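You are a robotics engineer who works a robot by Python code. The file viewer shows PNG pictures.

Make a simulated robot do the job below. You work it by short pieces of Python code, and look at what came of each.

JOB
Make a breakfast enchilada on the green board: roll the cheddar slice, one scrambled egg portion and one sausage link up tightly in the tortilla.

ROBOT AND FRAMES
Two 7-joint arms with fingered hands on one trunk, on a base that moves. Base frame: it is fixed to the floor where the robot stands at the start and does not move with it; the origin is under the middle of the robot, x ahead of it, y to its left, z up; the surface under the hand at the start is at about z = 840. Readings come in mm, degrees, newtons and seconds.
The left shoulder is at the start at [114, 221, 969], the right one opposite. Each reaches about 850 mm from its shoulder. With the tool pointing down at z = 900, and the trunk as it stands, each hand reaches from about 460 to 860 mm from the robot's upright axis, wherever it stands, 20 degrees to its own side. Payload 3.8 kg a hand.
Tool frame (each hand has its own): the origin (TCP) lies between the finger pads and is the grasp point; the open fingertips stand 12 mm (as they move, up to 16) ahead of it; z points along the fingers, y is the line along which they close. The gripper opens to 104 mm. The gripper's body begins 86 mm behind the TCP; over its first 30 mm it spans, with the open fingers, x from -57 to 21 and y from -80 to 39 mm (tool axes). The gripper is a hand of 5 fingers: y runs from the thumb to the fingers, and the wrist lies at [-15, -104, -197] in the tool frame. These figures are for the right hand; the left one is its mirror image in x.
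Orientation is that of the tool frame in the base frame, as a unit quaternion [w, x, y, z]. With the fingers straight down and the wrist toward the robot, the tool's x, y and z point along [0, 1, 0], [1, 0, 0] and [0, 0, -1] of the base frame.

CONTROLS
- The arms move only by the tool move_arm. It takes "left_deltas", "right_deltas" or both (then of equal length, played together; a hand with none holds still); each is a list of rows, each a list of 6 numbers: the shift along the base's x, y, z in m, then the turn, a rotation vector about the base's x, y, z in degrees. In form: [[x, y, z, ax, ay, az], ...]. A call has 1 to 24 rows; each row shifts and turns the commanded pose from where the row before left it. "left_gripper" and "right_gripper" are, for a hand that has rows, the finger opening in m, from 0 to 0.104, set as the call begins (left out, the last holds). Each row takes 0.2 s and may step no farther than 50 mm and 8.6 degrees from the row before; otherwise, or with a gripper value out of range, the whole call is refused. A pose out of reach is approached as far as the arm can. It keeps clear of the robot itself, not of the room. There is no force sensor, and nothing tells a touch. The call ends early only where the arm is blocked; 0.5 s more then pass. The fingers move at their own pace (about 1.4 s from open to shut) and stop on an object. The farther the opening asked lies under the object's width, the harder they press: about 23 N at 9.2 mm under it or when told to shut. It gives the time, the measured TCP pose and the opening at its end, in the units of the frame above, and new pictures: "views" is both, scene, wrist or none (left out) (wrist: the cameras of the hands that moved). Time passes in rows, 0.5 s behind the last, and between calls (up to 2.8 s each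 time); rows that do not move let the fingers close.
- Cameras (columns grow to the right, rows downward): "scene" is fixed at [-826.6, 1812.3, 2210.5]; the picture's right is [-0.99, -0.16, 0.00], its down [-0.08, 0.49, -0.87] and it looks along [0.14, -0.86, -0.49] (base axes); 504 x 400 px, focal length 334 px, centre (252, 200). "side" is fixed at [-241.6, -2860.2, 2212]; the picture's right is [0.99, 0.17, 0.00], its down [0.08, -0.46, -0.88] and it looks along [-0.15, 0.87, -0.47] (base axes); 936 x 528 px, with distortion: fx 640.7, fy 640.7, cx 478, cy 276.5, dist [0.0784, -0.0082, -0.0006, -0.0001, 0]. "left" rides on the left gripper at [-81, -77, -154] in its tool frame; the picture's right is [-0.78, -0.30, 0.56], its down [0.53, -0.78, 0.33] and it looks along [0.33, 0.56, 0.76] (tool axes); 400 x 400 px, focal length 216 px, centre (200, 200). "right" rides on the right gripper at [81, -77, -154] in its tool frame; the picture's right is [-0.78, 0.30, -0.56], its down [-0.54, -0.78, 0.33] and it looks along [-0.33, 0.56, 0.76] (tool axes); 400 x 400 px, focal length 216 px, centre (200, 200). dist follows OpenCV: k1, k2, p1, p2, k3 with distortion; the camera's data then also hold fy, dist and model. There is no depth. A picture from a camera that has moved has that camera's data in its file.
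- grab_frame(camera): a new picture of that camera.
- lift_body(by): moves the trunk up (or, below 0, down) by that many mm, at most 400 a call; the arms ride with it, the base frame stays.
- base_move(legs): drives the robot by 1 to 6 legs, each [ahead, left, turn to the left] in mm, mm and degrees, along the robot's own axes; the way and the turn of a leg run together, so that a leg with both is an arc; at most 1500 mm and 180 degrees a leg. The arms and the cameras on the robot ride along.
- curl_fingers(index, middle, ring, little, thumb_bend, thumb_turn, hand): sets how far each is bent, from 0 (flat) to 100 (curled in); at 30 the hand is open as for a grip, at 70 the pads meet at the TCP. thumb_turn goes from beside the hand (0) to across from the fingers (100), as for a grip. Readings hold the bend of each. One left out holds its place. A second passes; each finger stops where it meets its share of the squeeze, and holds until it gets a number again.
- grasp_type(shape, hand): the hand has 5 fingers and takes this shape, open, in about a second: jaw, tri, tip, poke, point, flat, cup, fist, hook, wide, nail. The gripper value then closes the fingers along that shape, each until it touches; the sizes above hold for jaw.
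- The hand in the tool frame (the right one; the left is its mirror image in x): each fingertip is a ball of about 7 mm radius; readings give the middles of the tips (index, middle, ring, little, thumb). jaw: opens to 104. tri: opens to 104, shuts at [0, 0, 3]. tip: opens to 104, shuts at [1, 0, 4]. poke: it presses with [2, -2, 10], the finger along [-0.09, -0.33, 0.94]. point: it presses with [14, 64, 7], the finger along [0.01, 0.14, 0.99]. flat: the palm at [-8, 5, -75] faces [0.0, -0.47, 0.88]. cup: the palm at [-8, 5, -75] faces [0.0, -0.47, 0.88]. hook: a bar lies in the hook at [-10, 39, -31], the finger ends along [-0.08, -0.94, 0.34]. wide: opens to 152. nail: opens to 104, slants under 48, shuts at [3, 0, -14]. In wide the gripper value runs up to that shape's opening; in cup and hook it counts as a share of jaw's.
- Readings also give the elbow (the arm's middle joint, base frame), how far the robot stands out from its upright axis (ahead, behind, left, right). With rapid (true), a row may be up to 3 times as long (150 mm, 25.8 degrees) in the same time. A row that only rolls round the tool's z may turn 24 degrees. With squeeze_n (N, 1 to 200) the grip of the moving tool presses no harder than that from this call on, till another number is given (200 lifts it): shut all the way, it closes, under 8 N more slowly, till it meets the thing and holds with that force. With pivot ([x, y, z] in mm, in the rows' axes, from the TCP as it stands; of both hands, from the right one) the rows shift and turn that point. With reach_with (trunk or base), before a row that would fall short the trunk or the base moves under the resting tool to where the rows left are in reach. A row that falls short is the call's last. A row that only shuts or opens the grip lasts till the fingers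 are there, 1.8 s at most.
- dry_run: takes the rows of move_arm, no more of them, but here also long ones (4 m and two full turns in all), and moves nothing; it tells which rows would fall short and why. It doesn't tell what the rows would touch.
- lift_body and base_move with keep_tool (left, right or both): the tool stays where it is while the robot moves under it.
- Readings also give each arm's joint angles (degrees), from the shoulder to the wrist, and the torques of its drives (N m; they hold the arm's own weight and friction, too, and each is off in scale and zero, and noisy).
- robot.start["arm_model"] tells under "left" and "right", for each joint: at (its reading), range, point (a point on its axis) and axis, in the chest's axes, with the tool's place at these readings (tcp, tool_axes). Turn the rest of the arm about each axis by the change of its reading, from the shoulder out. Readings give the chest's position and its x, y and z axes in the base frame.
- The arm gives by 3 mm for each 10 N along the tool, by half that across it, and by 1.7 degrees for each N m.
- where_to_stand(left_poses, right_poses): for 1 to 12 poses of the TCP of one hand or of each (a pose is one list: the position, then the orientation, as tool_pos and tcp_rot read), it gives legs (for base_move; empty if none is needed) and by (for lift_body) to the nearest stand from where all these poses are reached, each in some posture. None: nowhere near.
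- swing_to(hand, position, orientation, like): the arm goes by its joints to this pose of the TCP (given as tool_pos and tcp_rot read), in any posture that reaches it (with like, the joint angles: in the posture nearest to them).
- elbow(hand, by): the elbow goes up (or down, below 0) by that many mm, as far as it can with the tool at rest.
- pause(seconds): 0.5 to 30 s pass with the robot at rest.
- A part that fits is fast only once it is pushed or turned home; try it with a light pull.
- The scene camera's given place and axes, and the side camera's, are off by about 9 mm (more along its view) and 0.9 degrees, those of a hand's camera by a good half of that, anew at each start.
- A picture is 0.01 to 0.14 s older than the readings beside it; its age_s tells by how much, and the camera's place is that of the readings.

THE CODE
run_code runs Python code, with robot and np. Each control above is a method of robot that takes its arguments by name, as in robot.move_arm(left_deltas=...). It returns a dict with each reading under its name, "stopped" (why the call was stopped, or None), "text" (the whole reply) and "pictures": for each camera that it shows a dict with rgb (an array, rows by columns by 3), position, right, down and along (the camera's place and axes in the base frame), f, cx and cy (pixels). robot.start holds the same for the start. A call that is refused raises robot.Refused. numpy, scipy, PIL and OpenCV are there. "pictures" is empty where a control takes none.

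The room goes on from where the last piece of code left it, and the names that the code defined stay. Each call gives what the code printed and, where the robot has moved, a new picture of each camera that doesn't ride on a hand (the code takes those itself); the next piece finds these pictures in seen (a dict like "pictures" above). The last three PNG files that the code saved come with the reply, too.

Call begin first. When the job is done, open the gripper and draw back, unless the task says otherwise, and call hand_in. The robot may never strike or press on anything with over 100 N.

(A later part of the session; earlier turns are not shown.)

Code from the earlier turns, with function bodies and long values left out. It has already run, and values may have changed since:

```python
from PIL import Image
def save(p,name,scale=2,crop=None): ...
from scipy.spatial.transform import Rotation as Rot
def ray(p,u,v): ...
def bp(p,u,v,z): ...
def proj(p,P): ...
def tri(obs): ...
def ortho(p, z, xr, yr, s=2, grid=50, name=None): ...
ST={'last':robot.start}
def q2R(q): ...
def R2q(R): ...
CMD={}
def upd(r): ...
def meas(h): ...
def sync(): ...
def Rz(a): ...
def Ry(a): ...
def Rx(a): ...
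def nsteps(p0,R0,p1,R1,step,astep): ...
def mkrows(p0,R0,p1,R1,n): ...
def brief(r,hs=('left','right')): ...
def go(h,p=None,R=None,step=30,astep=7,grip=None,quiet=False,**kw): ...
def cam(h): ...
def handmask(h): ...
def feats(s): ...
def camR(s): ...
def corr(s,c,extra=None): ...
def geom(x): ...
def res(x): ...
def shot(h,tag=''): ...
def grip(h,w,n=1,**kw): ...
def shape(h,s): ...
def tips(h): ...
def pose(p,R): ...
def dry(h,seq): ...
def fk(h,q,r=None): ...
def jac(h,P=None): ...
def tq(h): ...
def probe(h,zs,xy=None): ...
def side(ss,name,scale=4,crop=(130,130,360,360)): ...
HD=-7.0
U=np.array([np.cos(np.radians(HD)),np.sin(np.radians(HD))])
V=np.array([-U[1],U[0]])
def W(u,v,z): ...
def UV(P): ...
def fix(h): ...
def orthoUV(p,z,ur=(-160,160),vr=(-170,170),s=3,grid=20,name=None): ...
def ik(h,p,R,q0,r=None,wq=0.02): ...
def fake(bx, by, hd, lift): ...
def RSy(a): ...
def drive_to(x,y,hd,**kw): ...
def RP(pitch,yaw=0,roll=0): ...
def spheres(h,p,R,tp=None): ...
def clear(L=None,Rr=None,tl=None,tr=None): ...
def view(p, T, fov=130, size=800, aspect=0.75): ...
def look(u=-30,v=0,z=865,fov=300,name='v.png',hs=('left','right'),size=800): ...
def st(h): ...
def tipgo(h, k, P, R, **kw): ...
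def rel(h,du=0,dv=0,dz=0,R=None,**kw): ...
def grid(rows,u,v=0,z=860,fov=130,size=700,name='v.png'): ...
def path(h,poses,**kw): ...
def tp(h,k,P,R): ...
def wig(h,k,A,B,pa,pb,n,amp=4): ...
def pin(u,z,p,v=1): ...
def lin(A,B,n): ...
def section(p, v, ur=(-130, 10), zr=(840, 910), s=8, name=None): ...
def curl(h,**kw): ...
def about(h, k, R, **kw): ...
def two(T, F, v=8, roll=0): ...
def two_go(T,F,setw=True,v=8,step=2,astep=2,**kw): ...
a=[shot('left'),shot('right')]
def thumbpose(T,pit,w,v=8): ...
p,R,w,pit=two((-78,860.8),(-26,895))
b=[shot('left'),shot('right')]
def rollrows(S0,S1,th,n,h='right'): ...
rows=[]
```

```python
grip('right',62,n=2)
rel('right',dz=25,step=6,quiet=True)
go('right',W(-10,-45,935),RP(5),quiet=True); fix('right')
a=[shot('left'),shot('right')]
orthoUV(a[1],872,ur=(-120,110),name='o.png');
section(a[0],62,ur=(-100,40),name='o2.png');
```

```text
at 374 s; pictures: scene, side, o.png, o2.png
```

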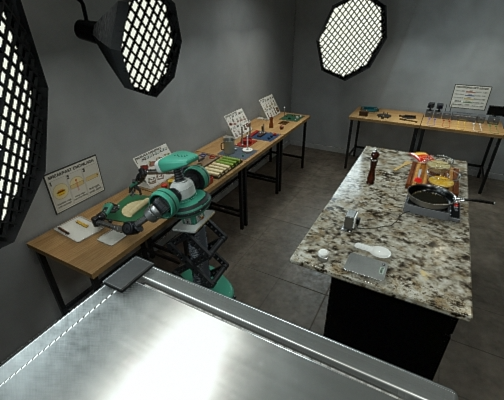

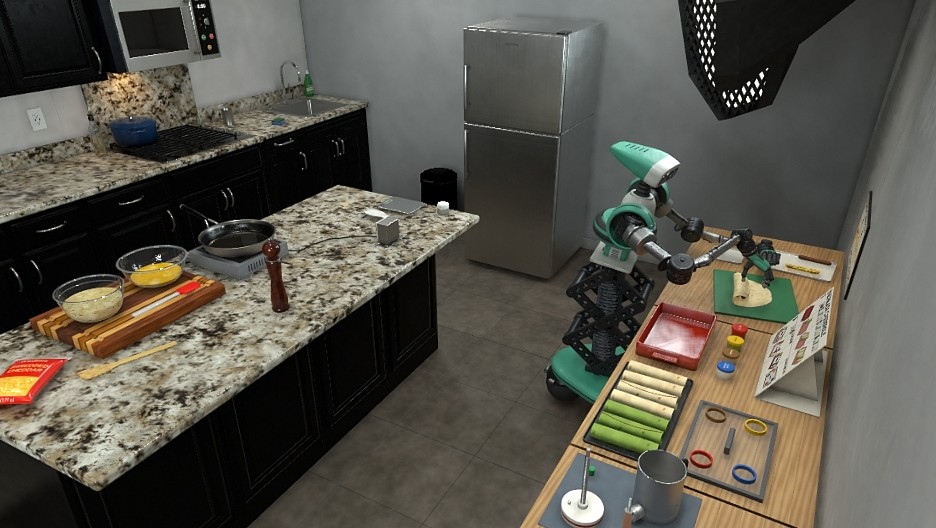

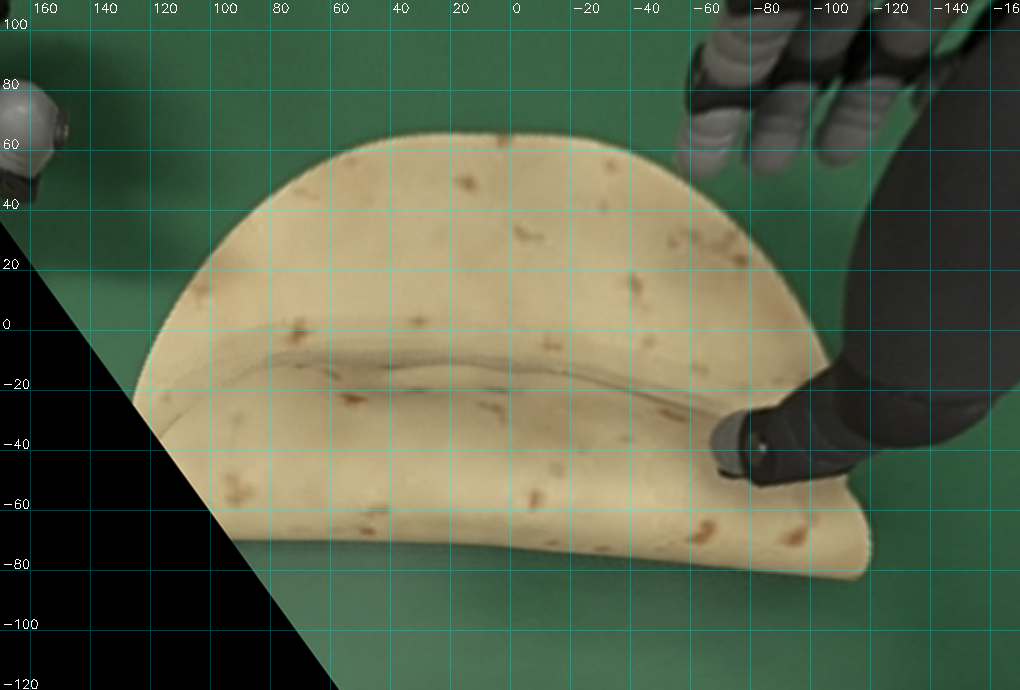

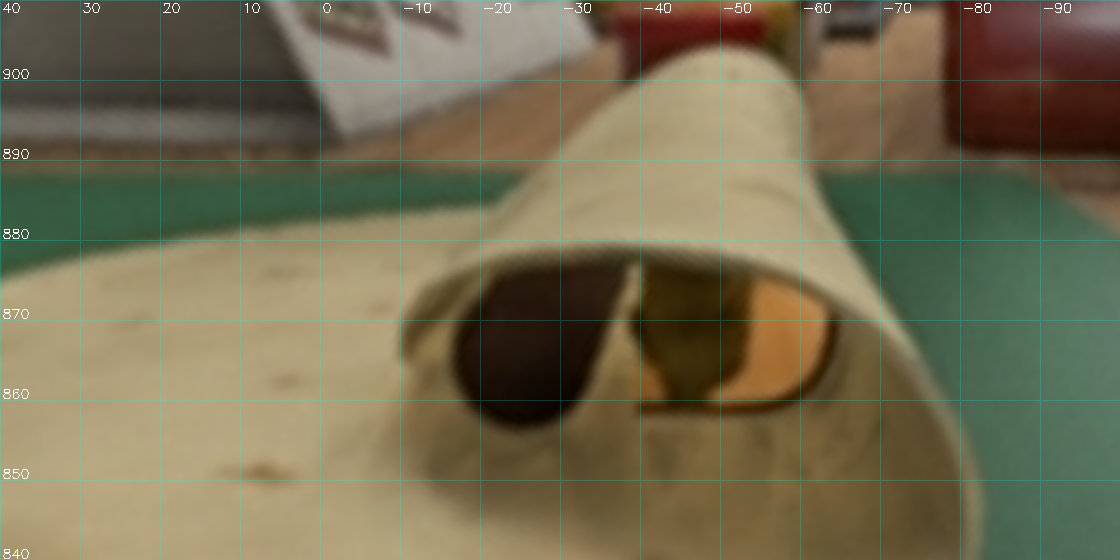

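```python
def setframe(hd):
    global HD,U,V
    HD=hd; U=np.array([np.cos(np.radians(HD)),np.sin(np.radians(HD))]); V=np.array([-U[1],U[0]])
setframe(-11.0)
fix('left'); go('left',W(42,125,907),RP(-58,-90),step=10,quiet=True)
shape('right','tri'); grip('right',60)
p,R,w,pit=two((-83,861.5),(-11,882),v=1); print(w,pit)
go('right',p+[0,0,40],R,quiet=True); fix('right')
go('right',p+[0,0,10],R,step=8,quiet=True); st('right'); fix('right')
go('right',p,R,step=3,quiet=True); st('right')
a=[shot('left'),shot('right')]
grid([a],-45,z=872,fov=150,size=800)
section(a[0],62,ur=(-100,40),name='o2.png');
```

```text
60.3615388567454 -16.887844689182298
right tcp [-49.1   1.1 883.5] err [-1.1  0.1 -1.5] w 61.3 tips [[-13.1, 9.8, 890.3], [-12.1, -7.9, 891.1], [-71.8, -23.5, 935.4], [-84.5, 1.4, 869.4]] tq [12.24, 0.62, 7.38, 3.08, -1.08, 0.25, 0.09] elb [ 131. -537. 1027.]
right tcp [-4.680e+01 -6.000e-01  8.758e+02] err [ 1.2 -1.6  0.8] w 60.6 tips [[-10.9, 8.2, 882.6], [-9.7, -9.4, 883.3], [-69.2, -25.5, 927.7], [-82.2, -0.6, 861.8]] tq [12.54, 0.77, 7.37, 2.99, -0.68, 0.02, -0.04] elb [ 126. -534. 1025.]
at 381 s; pictures: scene, side, v.png, o2.png
```

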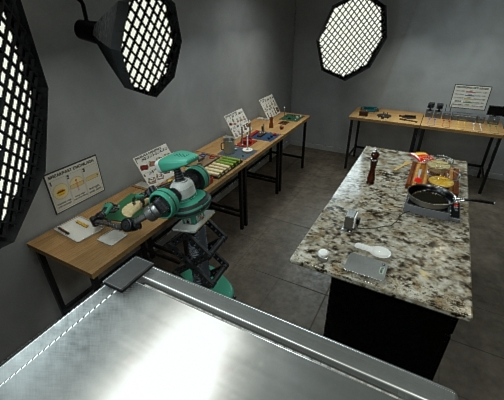

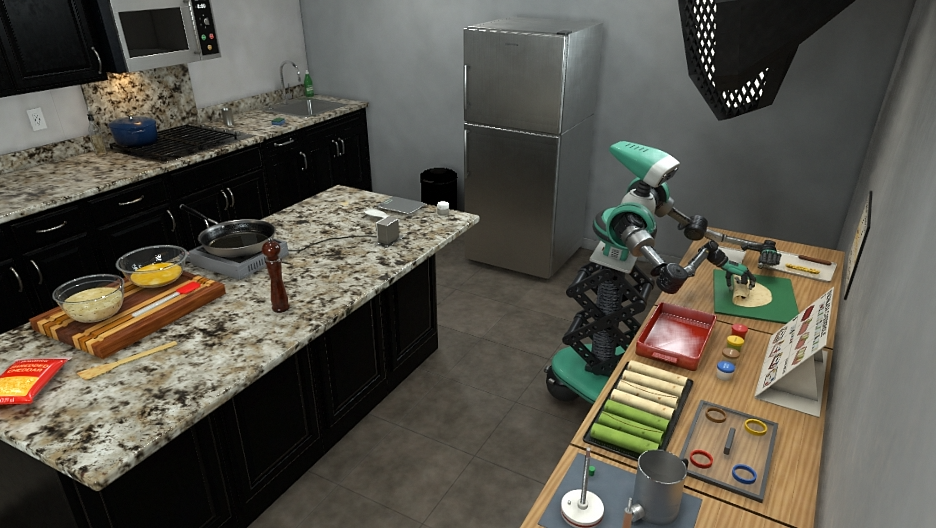

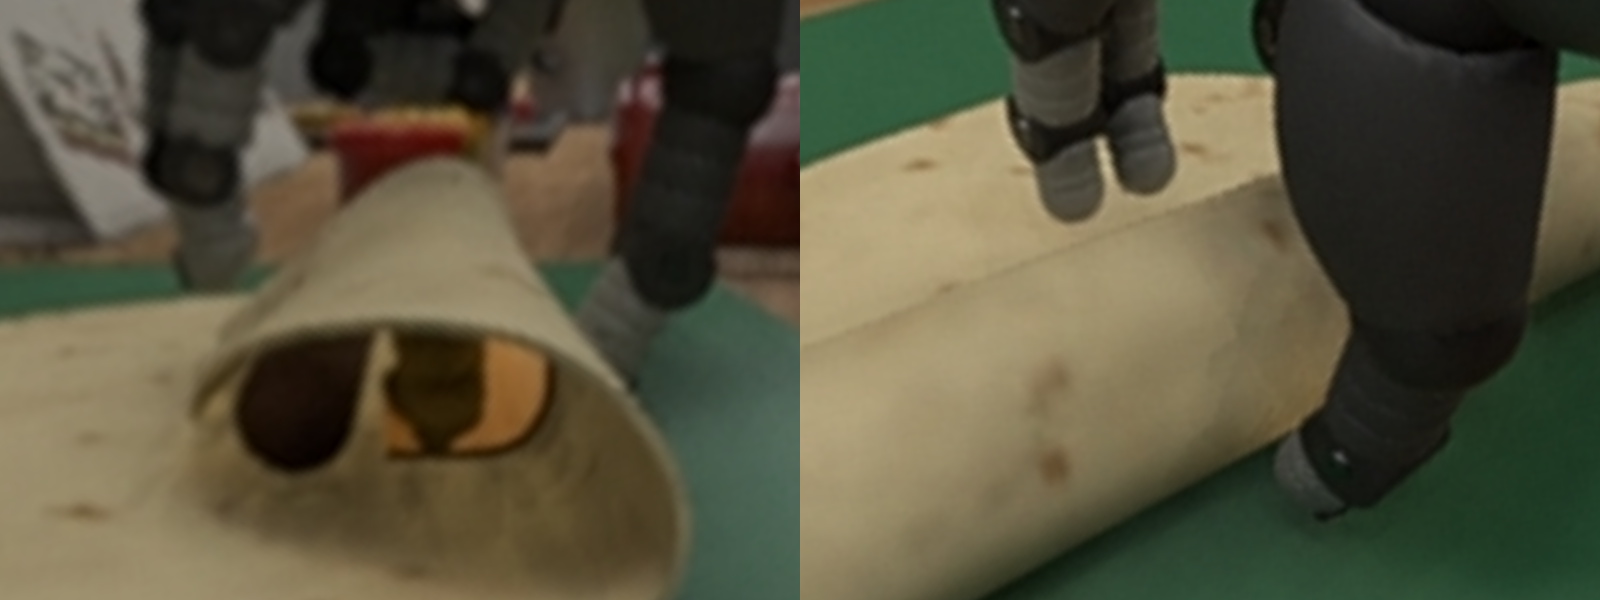

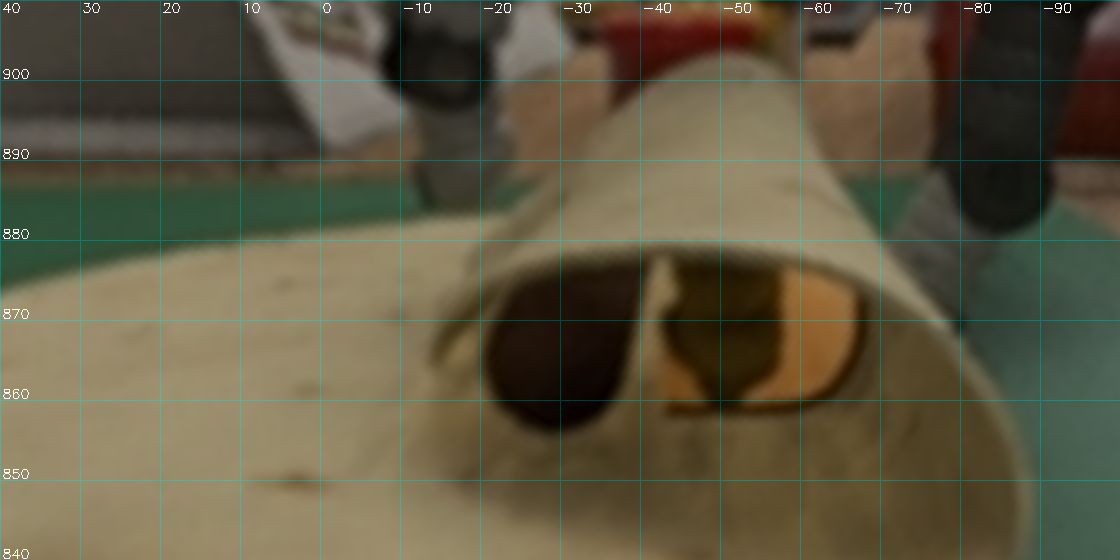

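```python
about('right',4,RP(-13.5),astep=2)
grip('right',0,n=9,squeeze_n=5); st('right')
a=[shot('left'),shot('right')]
grid([a],-45,z=872,fov=150,size=800)
section(a[0],62,ur=(-100,40),name='o2.png');
```

```text
right tcp [-46.5  -1.5 875.4] err [ 0.7 -2.5  2.5] w 36.0 tips [[-22.4, 7.0, 876.6], [-22.5, -10.5, 876.9], [-67.4, -26.2, 935.8], [-75.0, -1.7, 865.3]] tq [10.89, 0.58, 5.91, 2.45, -0.16, -0.06, -0.09] elb [ 134. -532. 1026.]
at 384 s; pictures: scene, side, v.png, o2.png
```

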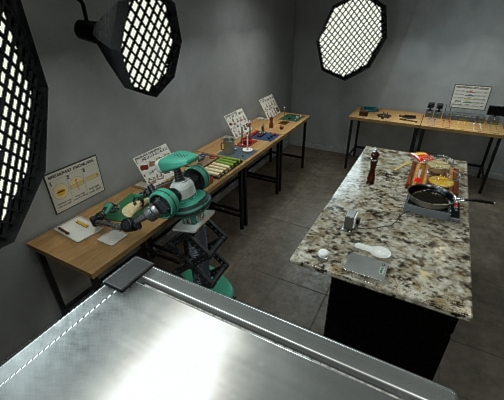

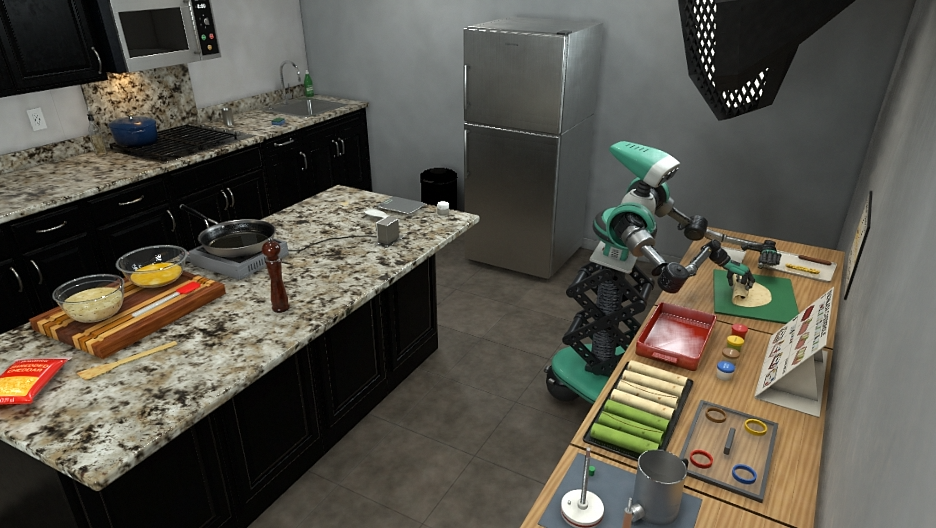

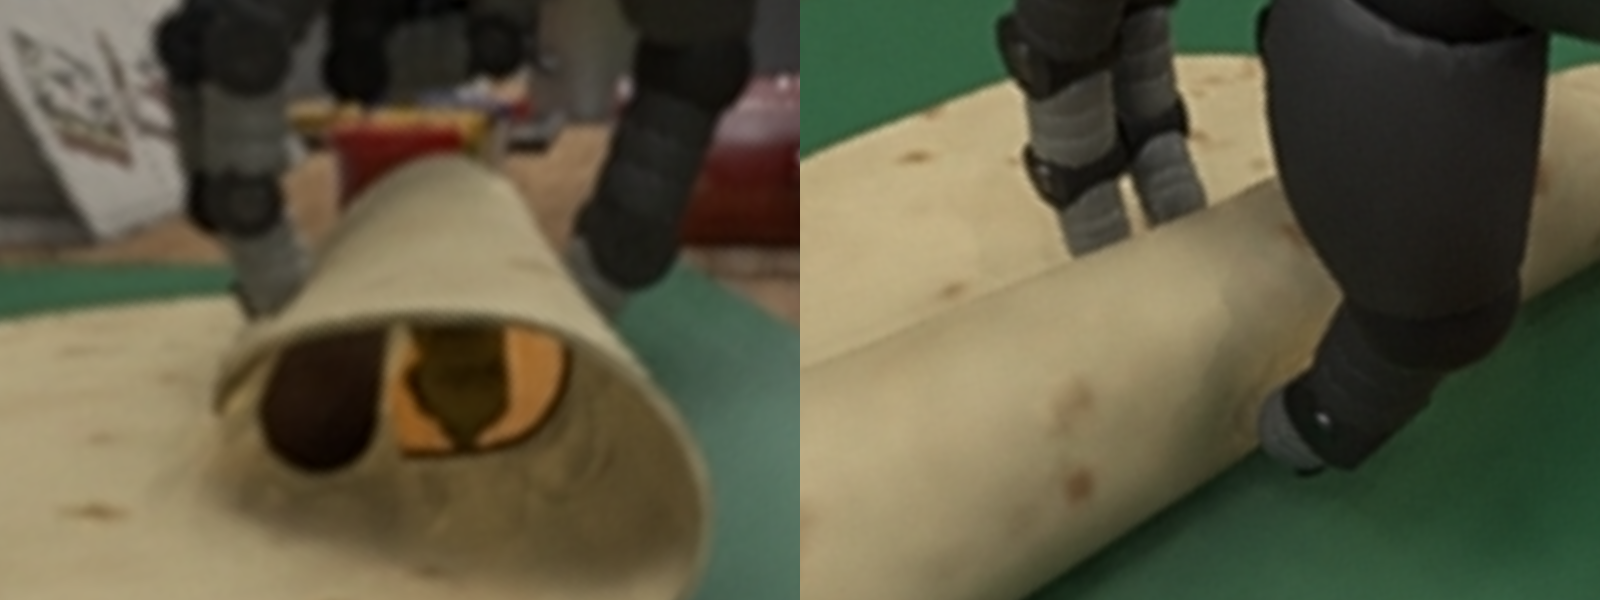

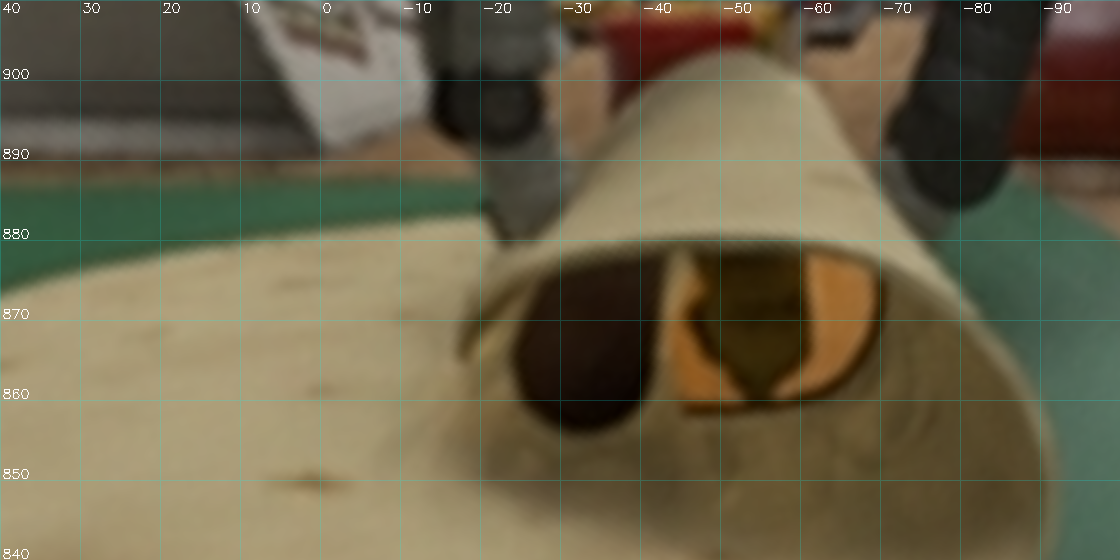

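```python
rows=[]
path('right',rollrows((-35,864),(-37,865),24,10)); st('right'); rows.append([shot('left'),shot('right')])
if ST['last']['right_grip_width']>29:
    path('right',rollrows((-37,865),(-40,866),22,10)); st('right'); rows.append([shot('left'),shot('right')])
grid(rows,-42,z=872,fov=160)
```

```text
right tcp [-4.31e+01  5.00e-01  8.83e+02] err [ 1.5 -0.5  4.9] w 35.5 tips [[-21.5, 9.4, 874.6], [-21.7, -8.5, 875.1], [-37.1, -24.6, 946.5], [-72.5, 0.2, 885.5]] tq [9.79, -0.14, 4.04, 2.16, 0.93, -0.6, -0.14] elb [ 169. -508. 1045.]
right tcp [-3.850e+01  5.000e-01  8.869e+02] err [ 3.6 -0.5  5.9] w 33.7 tips [[-25.4, 8.9, 875.2], [-24.0, -7.9, 875.2], [-9.1, -24.9, 943.3], [-63.1, -0.6, 899.1]] tq [10.72, -0.53, 2.66, 2.36, 0.61, -0.7, -0.06] elb [ 207. -465. 1057.]
at 390 s; pictures: scene, side, v.png
```

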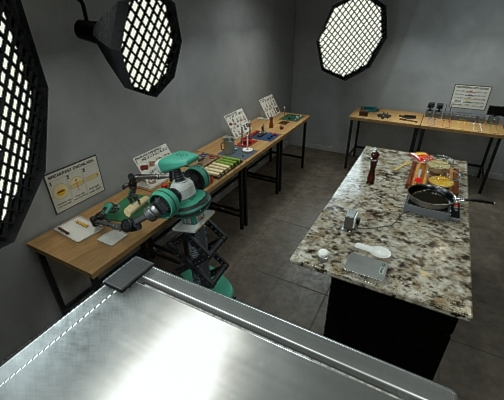

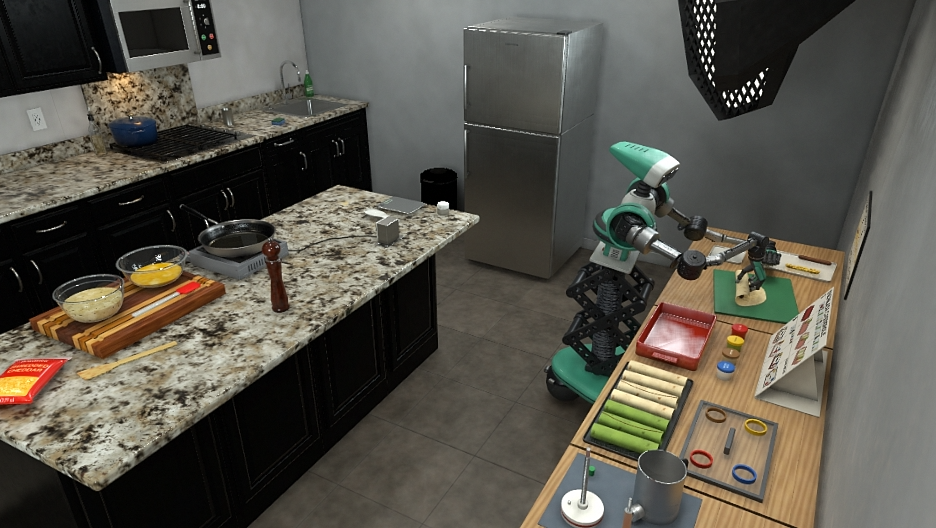

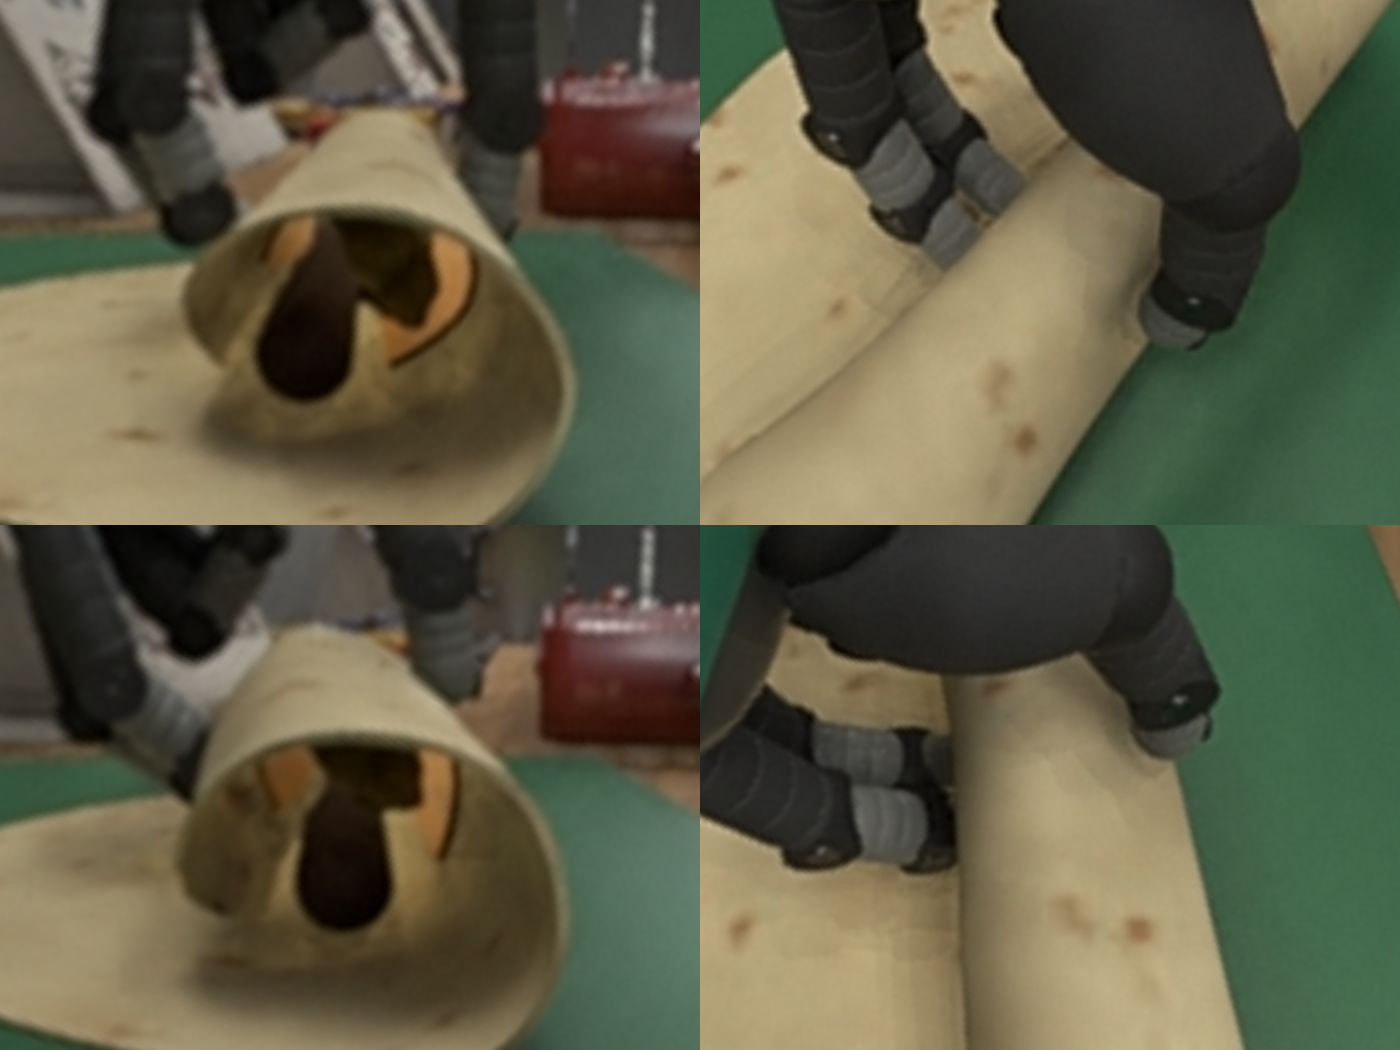

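```python
rows=[]
rel('right',du=2,dz=4,step=1.5,quiet=True); st('right'); rows.append([shot('left'),shot('right')])
path('right',rollrows((-40,866),(-37,867),14,6)); st('right'); rows.append([shot('left'),shot('right')])
print(ST['last']['right_bend'],ST['last']['right_joint angles'],clear())
grid(rows,-35,z=874,fov=160)
section(rows[-1][0],62,ur=(-100,40),zr=(840,920),name='o2.png');
```

```text
right tcp [-3.960e+01  4.000e-01  8.878e+02] err [ 0.5 -0.6  2.8] w 27.0 tips [[-29.6, 8.1, 877.3], [-27.1, -8.6, 876.6], [-10.1, -24.9, 944.2], [-64.5, 0.4, 899.7]] tq [12.54, -0.35, 3.94, 1.48, 0.07, -0.49, -0.11] elb [ 207. -465. 1057.]
right tcp [-3.180e+01  3.000e-01  8.867e+02] err [ 0.6 -0.7  1.3] w 24.3 tips [[-23.1, 10.0, 872.0], [-22.9, -8.4, 871.8], [10.7, -25.1, 934.0], [-52.2, -0.3, 902.6]] tq [16.11, -0.9, 4.09, 2.06, -0.06, 0.09, -0.01] elb [ 230. -416. 1072.]
[64.0, 63.0, 100.0, 100.0, 58.0, 100.0] [84.1, 11.0, -67.2, 54.0, 72.5, -104.2, 37.4] (87, 4, 56, 873, 861)
at 395 s; pictures: scene, side, v.png, o2.png
```

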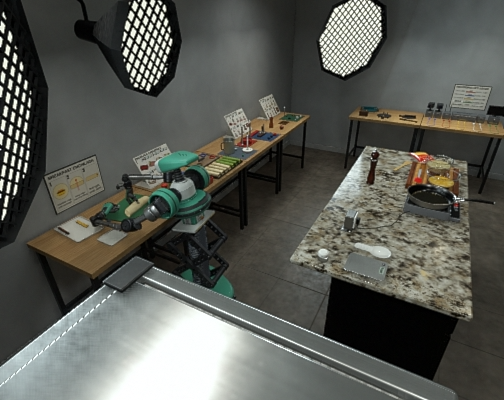

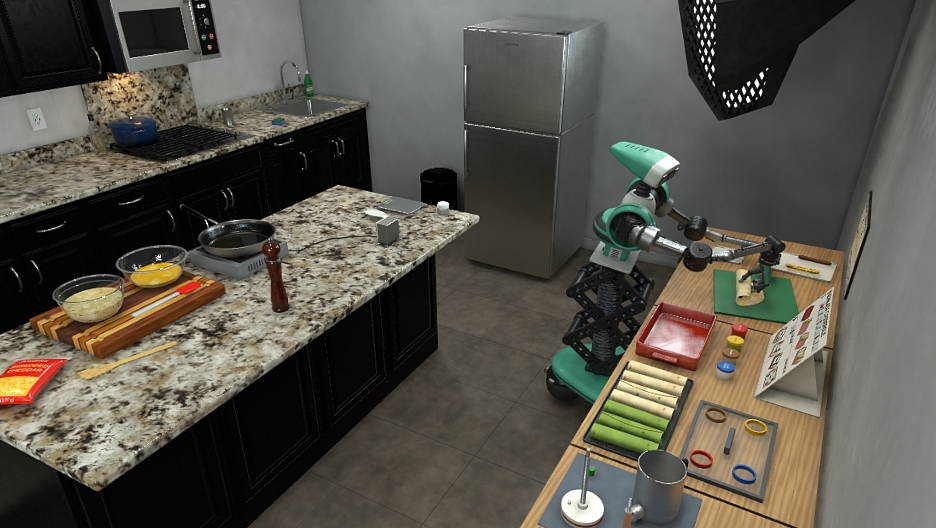

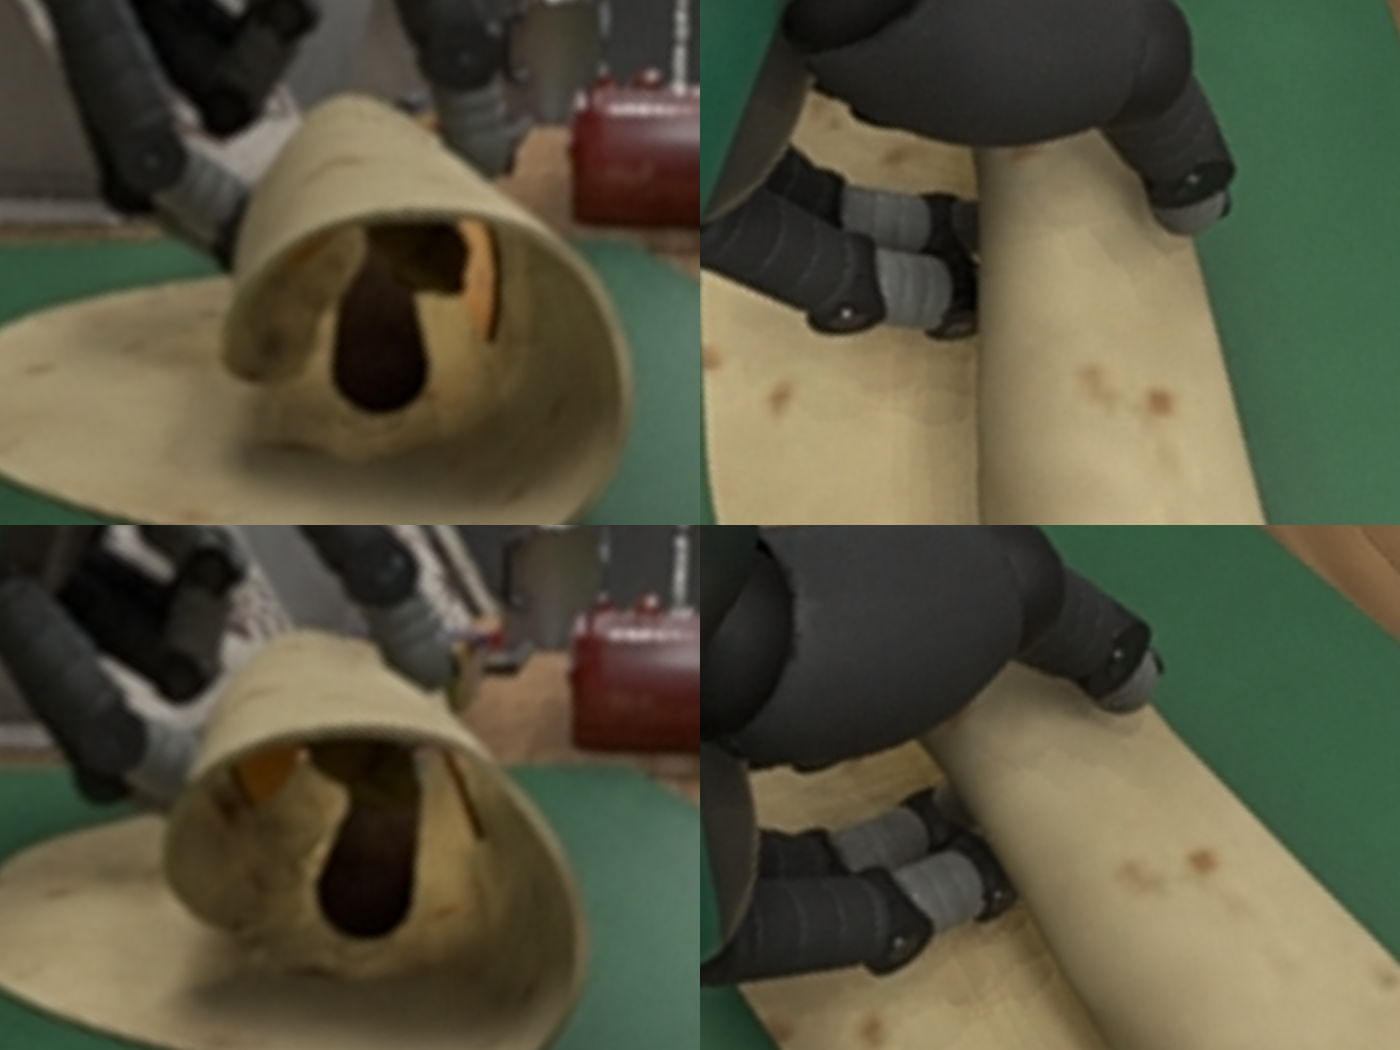

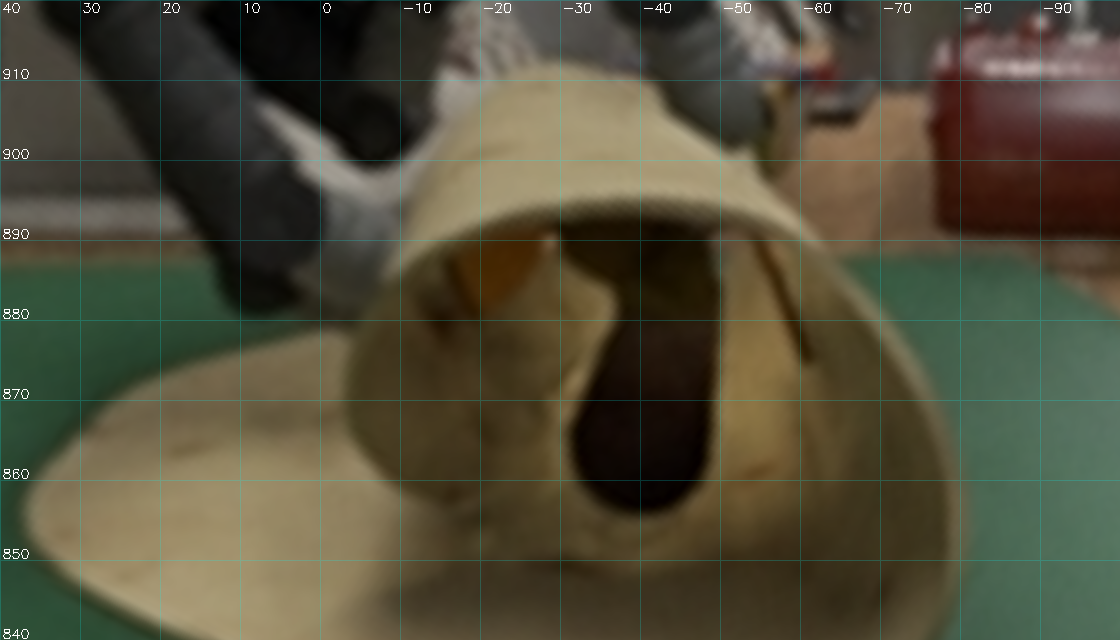

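```python
rows=[]
r=curl('right',index=58,middle=58,thumb_bend=58); r=upd(robot.pause(seconds=0.5)); st('right'); print(r['right_bend'])
rows.append([shot('left'),shot('right')])
def thumbcmd(h='right'):
    p,R=CMD[h]; return UV(p+R.apply(ST['last'][h+'_fingertips'][4]))
T0=thumbcmd(); print(T0)
def thumbline(A,B,n,v=1): return path('right',[tp('right',4,W(x[0],v,x[1]),RP(x[2])) for x in lin(A,B,n)])
thumbline((T0[0],T0[2],46.5),(T0[0]+16,T0[2]+0.5,32),8); st('right')
rows.append([shot('left'),shot('right')])
grid(rows,-30,z=874,fov=160)
```

```text
right tcp [-3.000e+01  6.000e-01  8.865e+02] err [ 2.5 -0.4  1.1] w 34.4 tips [[-16.6, 7.5, 866.0], [-16.6, -10.4, 866.1], [12.5, -24.8, 933.9], [-48.7, -0.0, 901.9]] tq [17.42, -1.18, 5.42, 2.76, 0.26, -0.31, 0.01] elb [ 229. -414. 1072.]
[57.0, 58.0, 100.0, 100.0, 57.0, 100.0]
[-5.11898941e+01  5.00000000e-01  9.00904768e+02]
right tcp [-12.5   1.5 892. ] err [0.7 0.  0.9] w 34.2 tips [[5.5, 8.4, 875.4], [5.4, -9.5, 875.5], [17.0, -23.9, 948.4], [-34.5, 1.0, 902.4]] tq [16.85, -0.22, 6.92, 2.78, -0.12, 0.17, 0.02] elb [ 217. -449. 1070.]
at 403 s; pictures: scene, side, v.png
```

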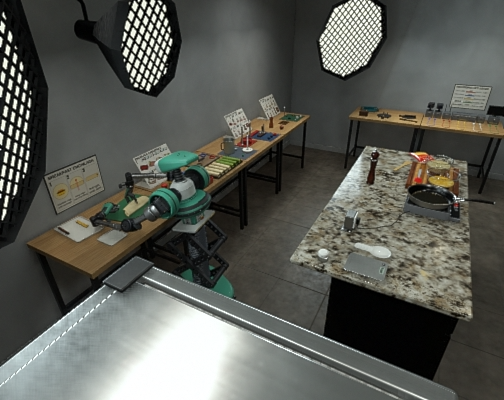

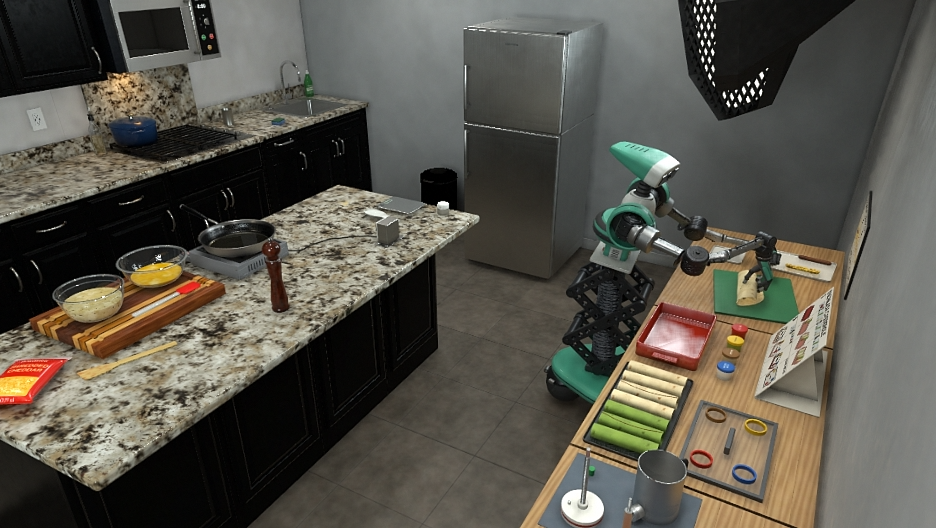

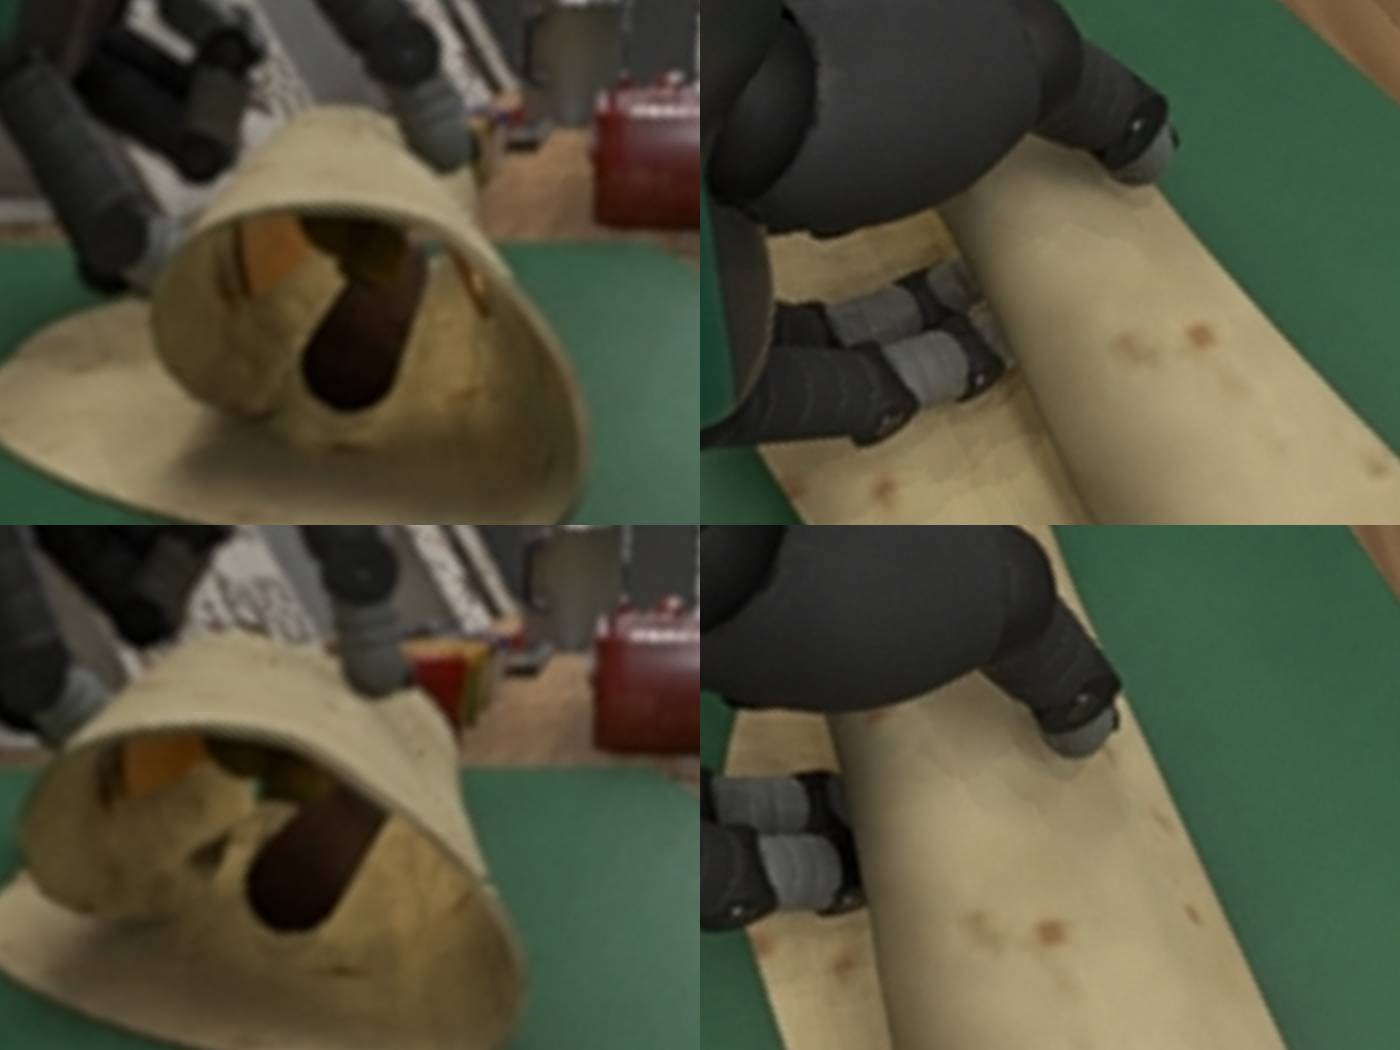

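```python
rows=[]
T1=thumbcmd()
thumbline((T1[0],T1[2],32),(T1[0]-14,T1[2],24),7); st('right')
rows.append([shot('left'),shot('right')])
rel('right',du=6,dz=8,step=2,quiet=True)
grip('right',60,n=2)
go('right',W(-5,-40,945),RP(8),step=8,quiet=True); fix('right'); upd(robot.pause(seconds=1))
rows.append([shot('left'),shot('right')])
grid(rows,-30,z=874,fov=180)
orthoUV(rows[-1][1],853,ur=(-130,110),name='o.png');
section(rows[-1][0],62,ur=(-100,40),zr=(840,920),name='o2.png');
```

```text
right tcp [-25.7   1.1 895.7] err [ 0.3 -0.4  1.4] w 34.2 tips [[-5.6, 8.0, 881.7], [-5.7, -9.9, 881.8], [-4.2, -24.2, 955.6], [-48.8, 0.6, 903.0]] tq [16.24, 0.0, 7.81, 2.53, -0.19, 0.08, 0.07] elb [ 200. -474. 1060.]
at 411 s; pictures: scene, side, v.png, o.png, o2.png
```

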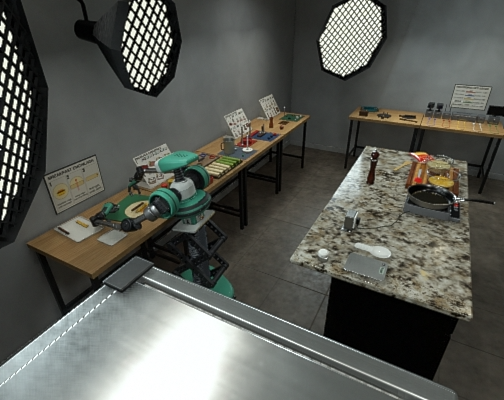

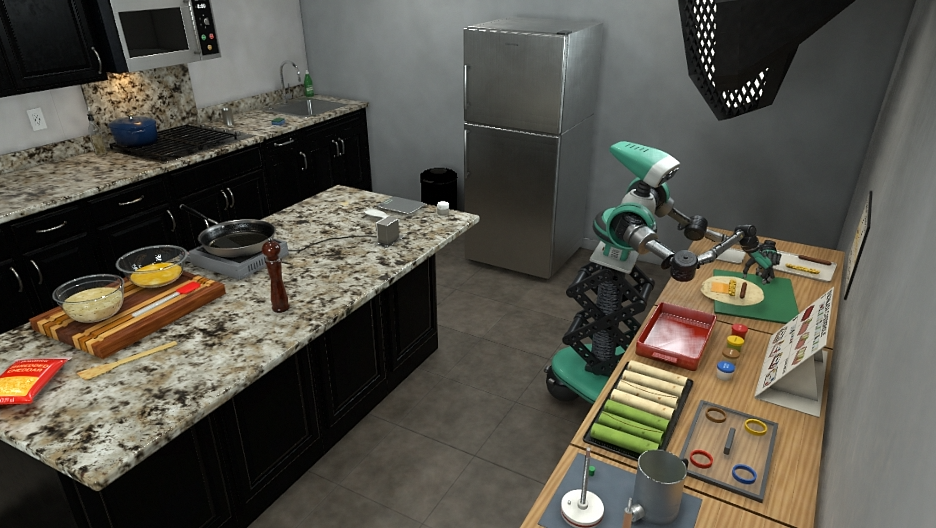

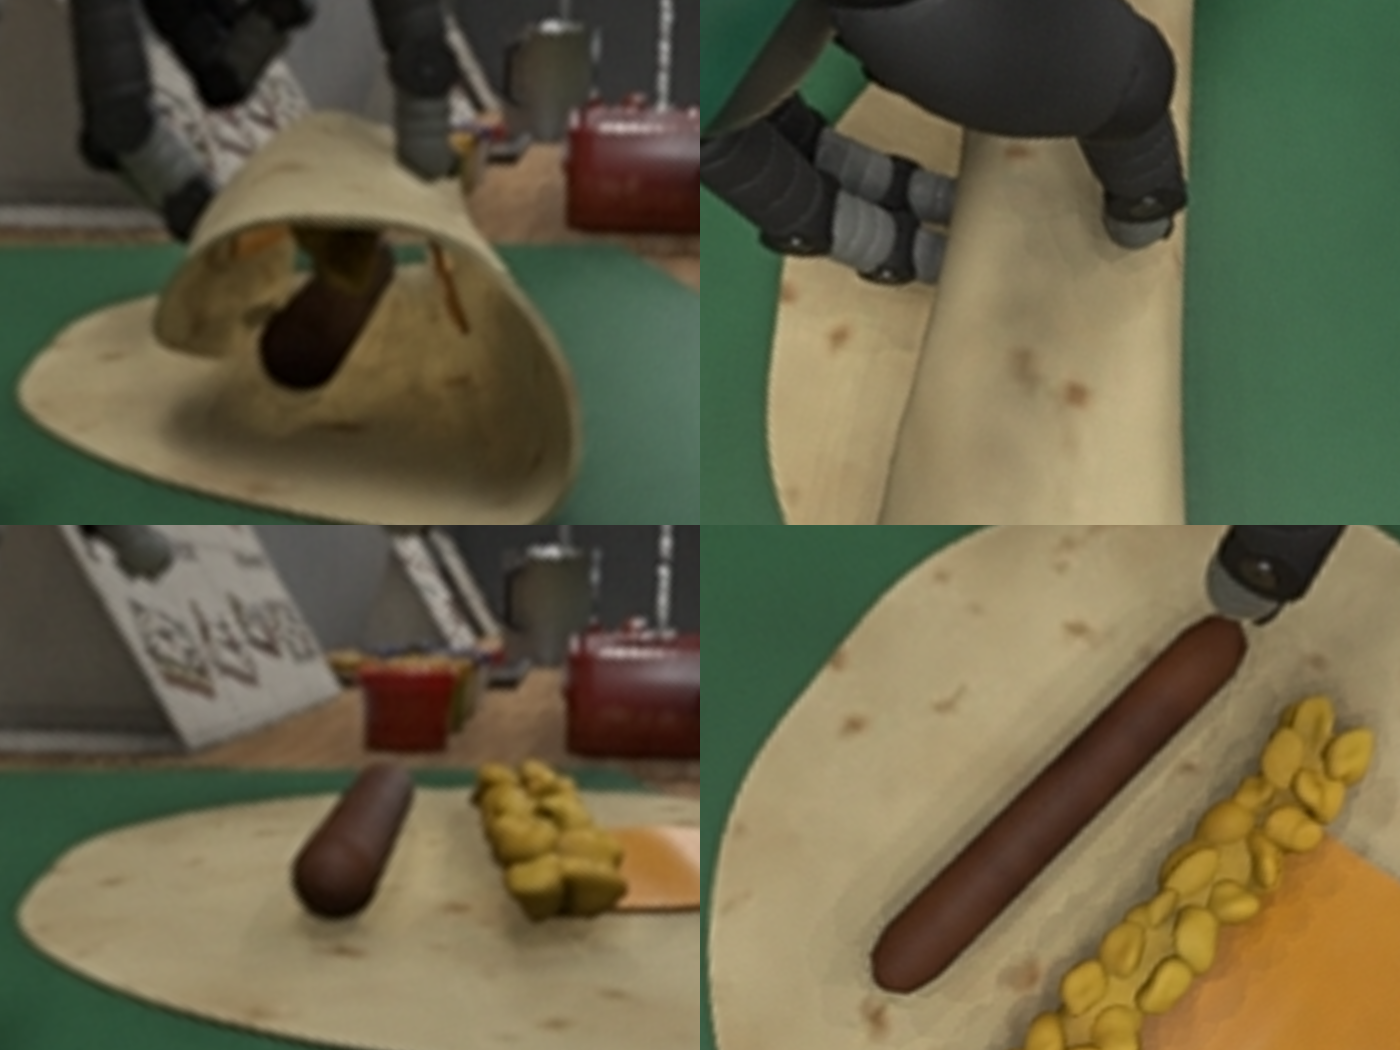

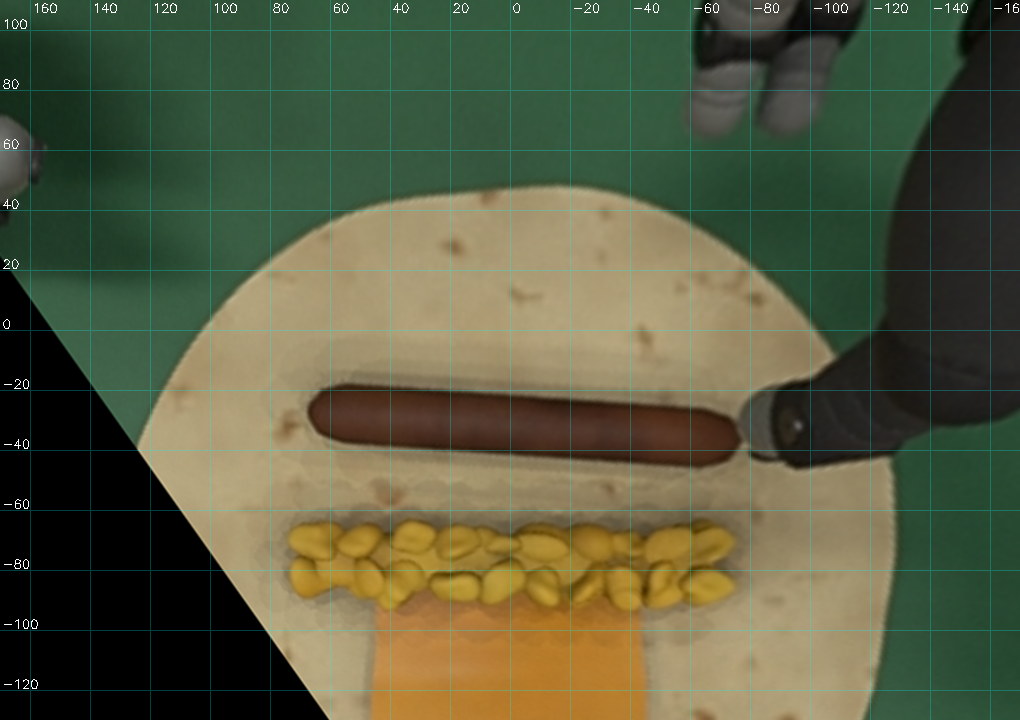

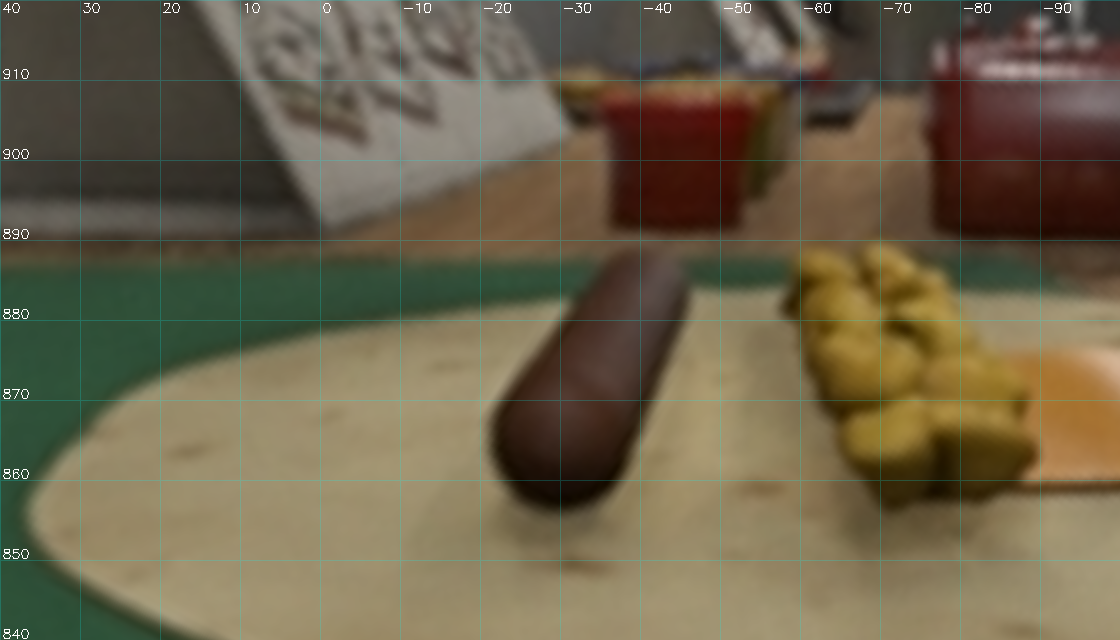

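```python
go('right',W(-70,-55,975),RP(12),step=15,quiet=True); fix('right')
go('left',W(-90,125,912),RP(-50,-90),step=15,quiet=True); fix('left'); print(ST['last']['left_elbow'])
a=[shot('left'),shot('right')]
orthoUV(a[1],853,ur=(-240,70),name='o.png');
Image.fromarray(view(a[0],W(-150,0,858),220,1000)).save('v.png')
```

```text
[203.5, 238.5, 911.8]
at 415 s; pictures: scene, side, o.png, v.png
```

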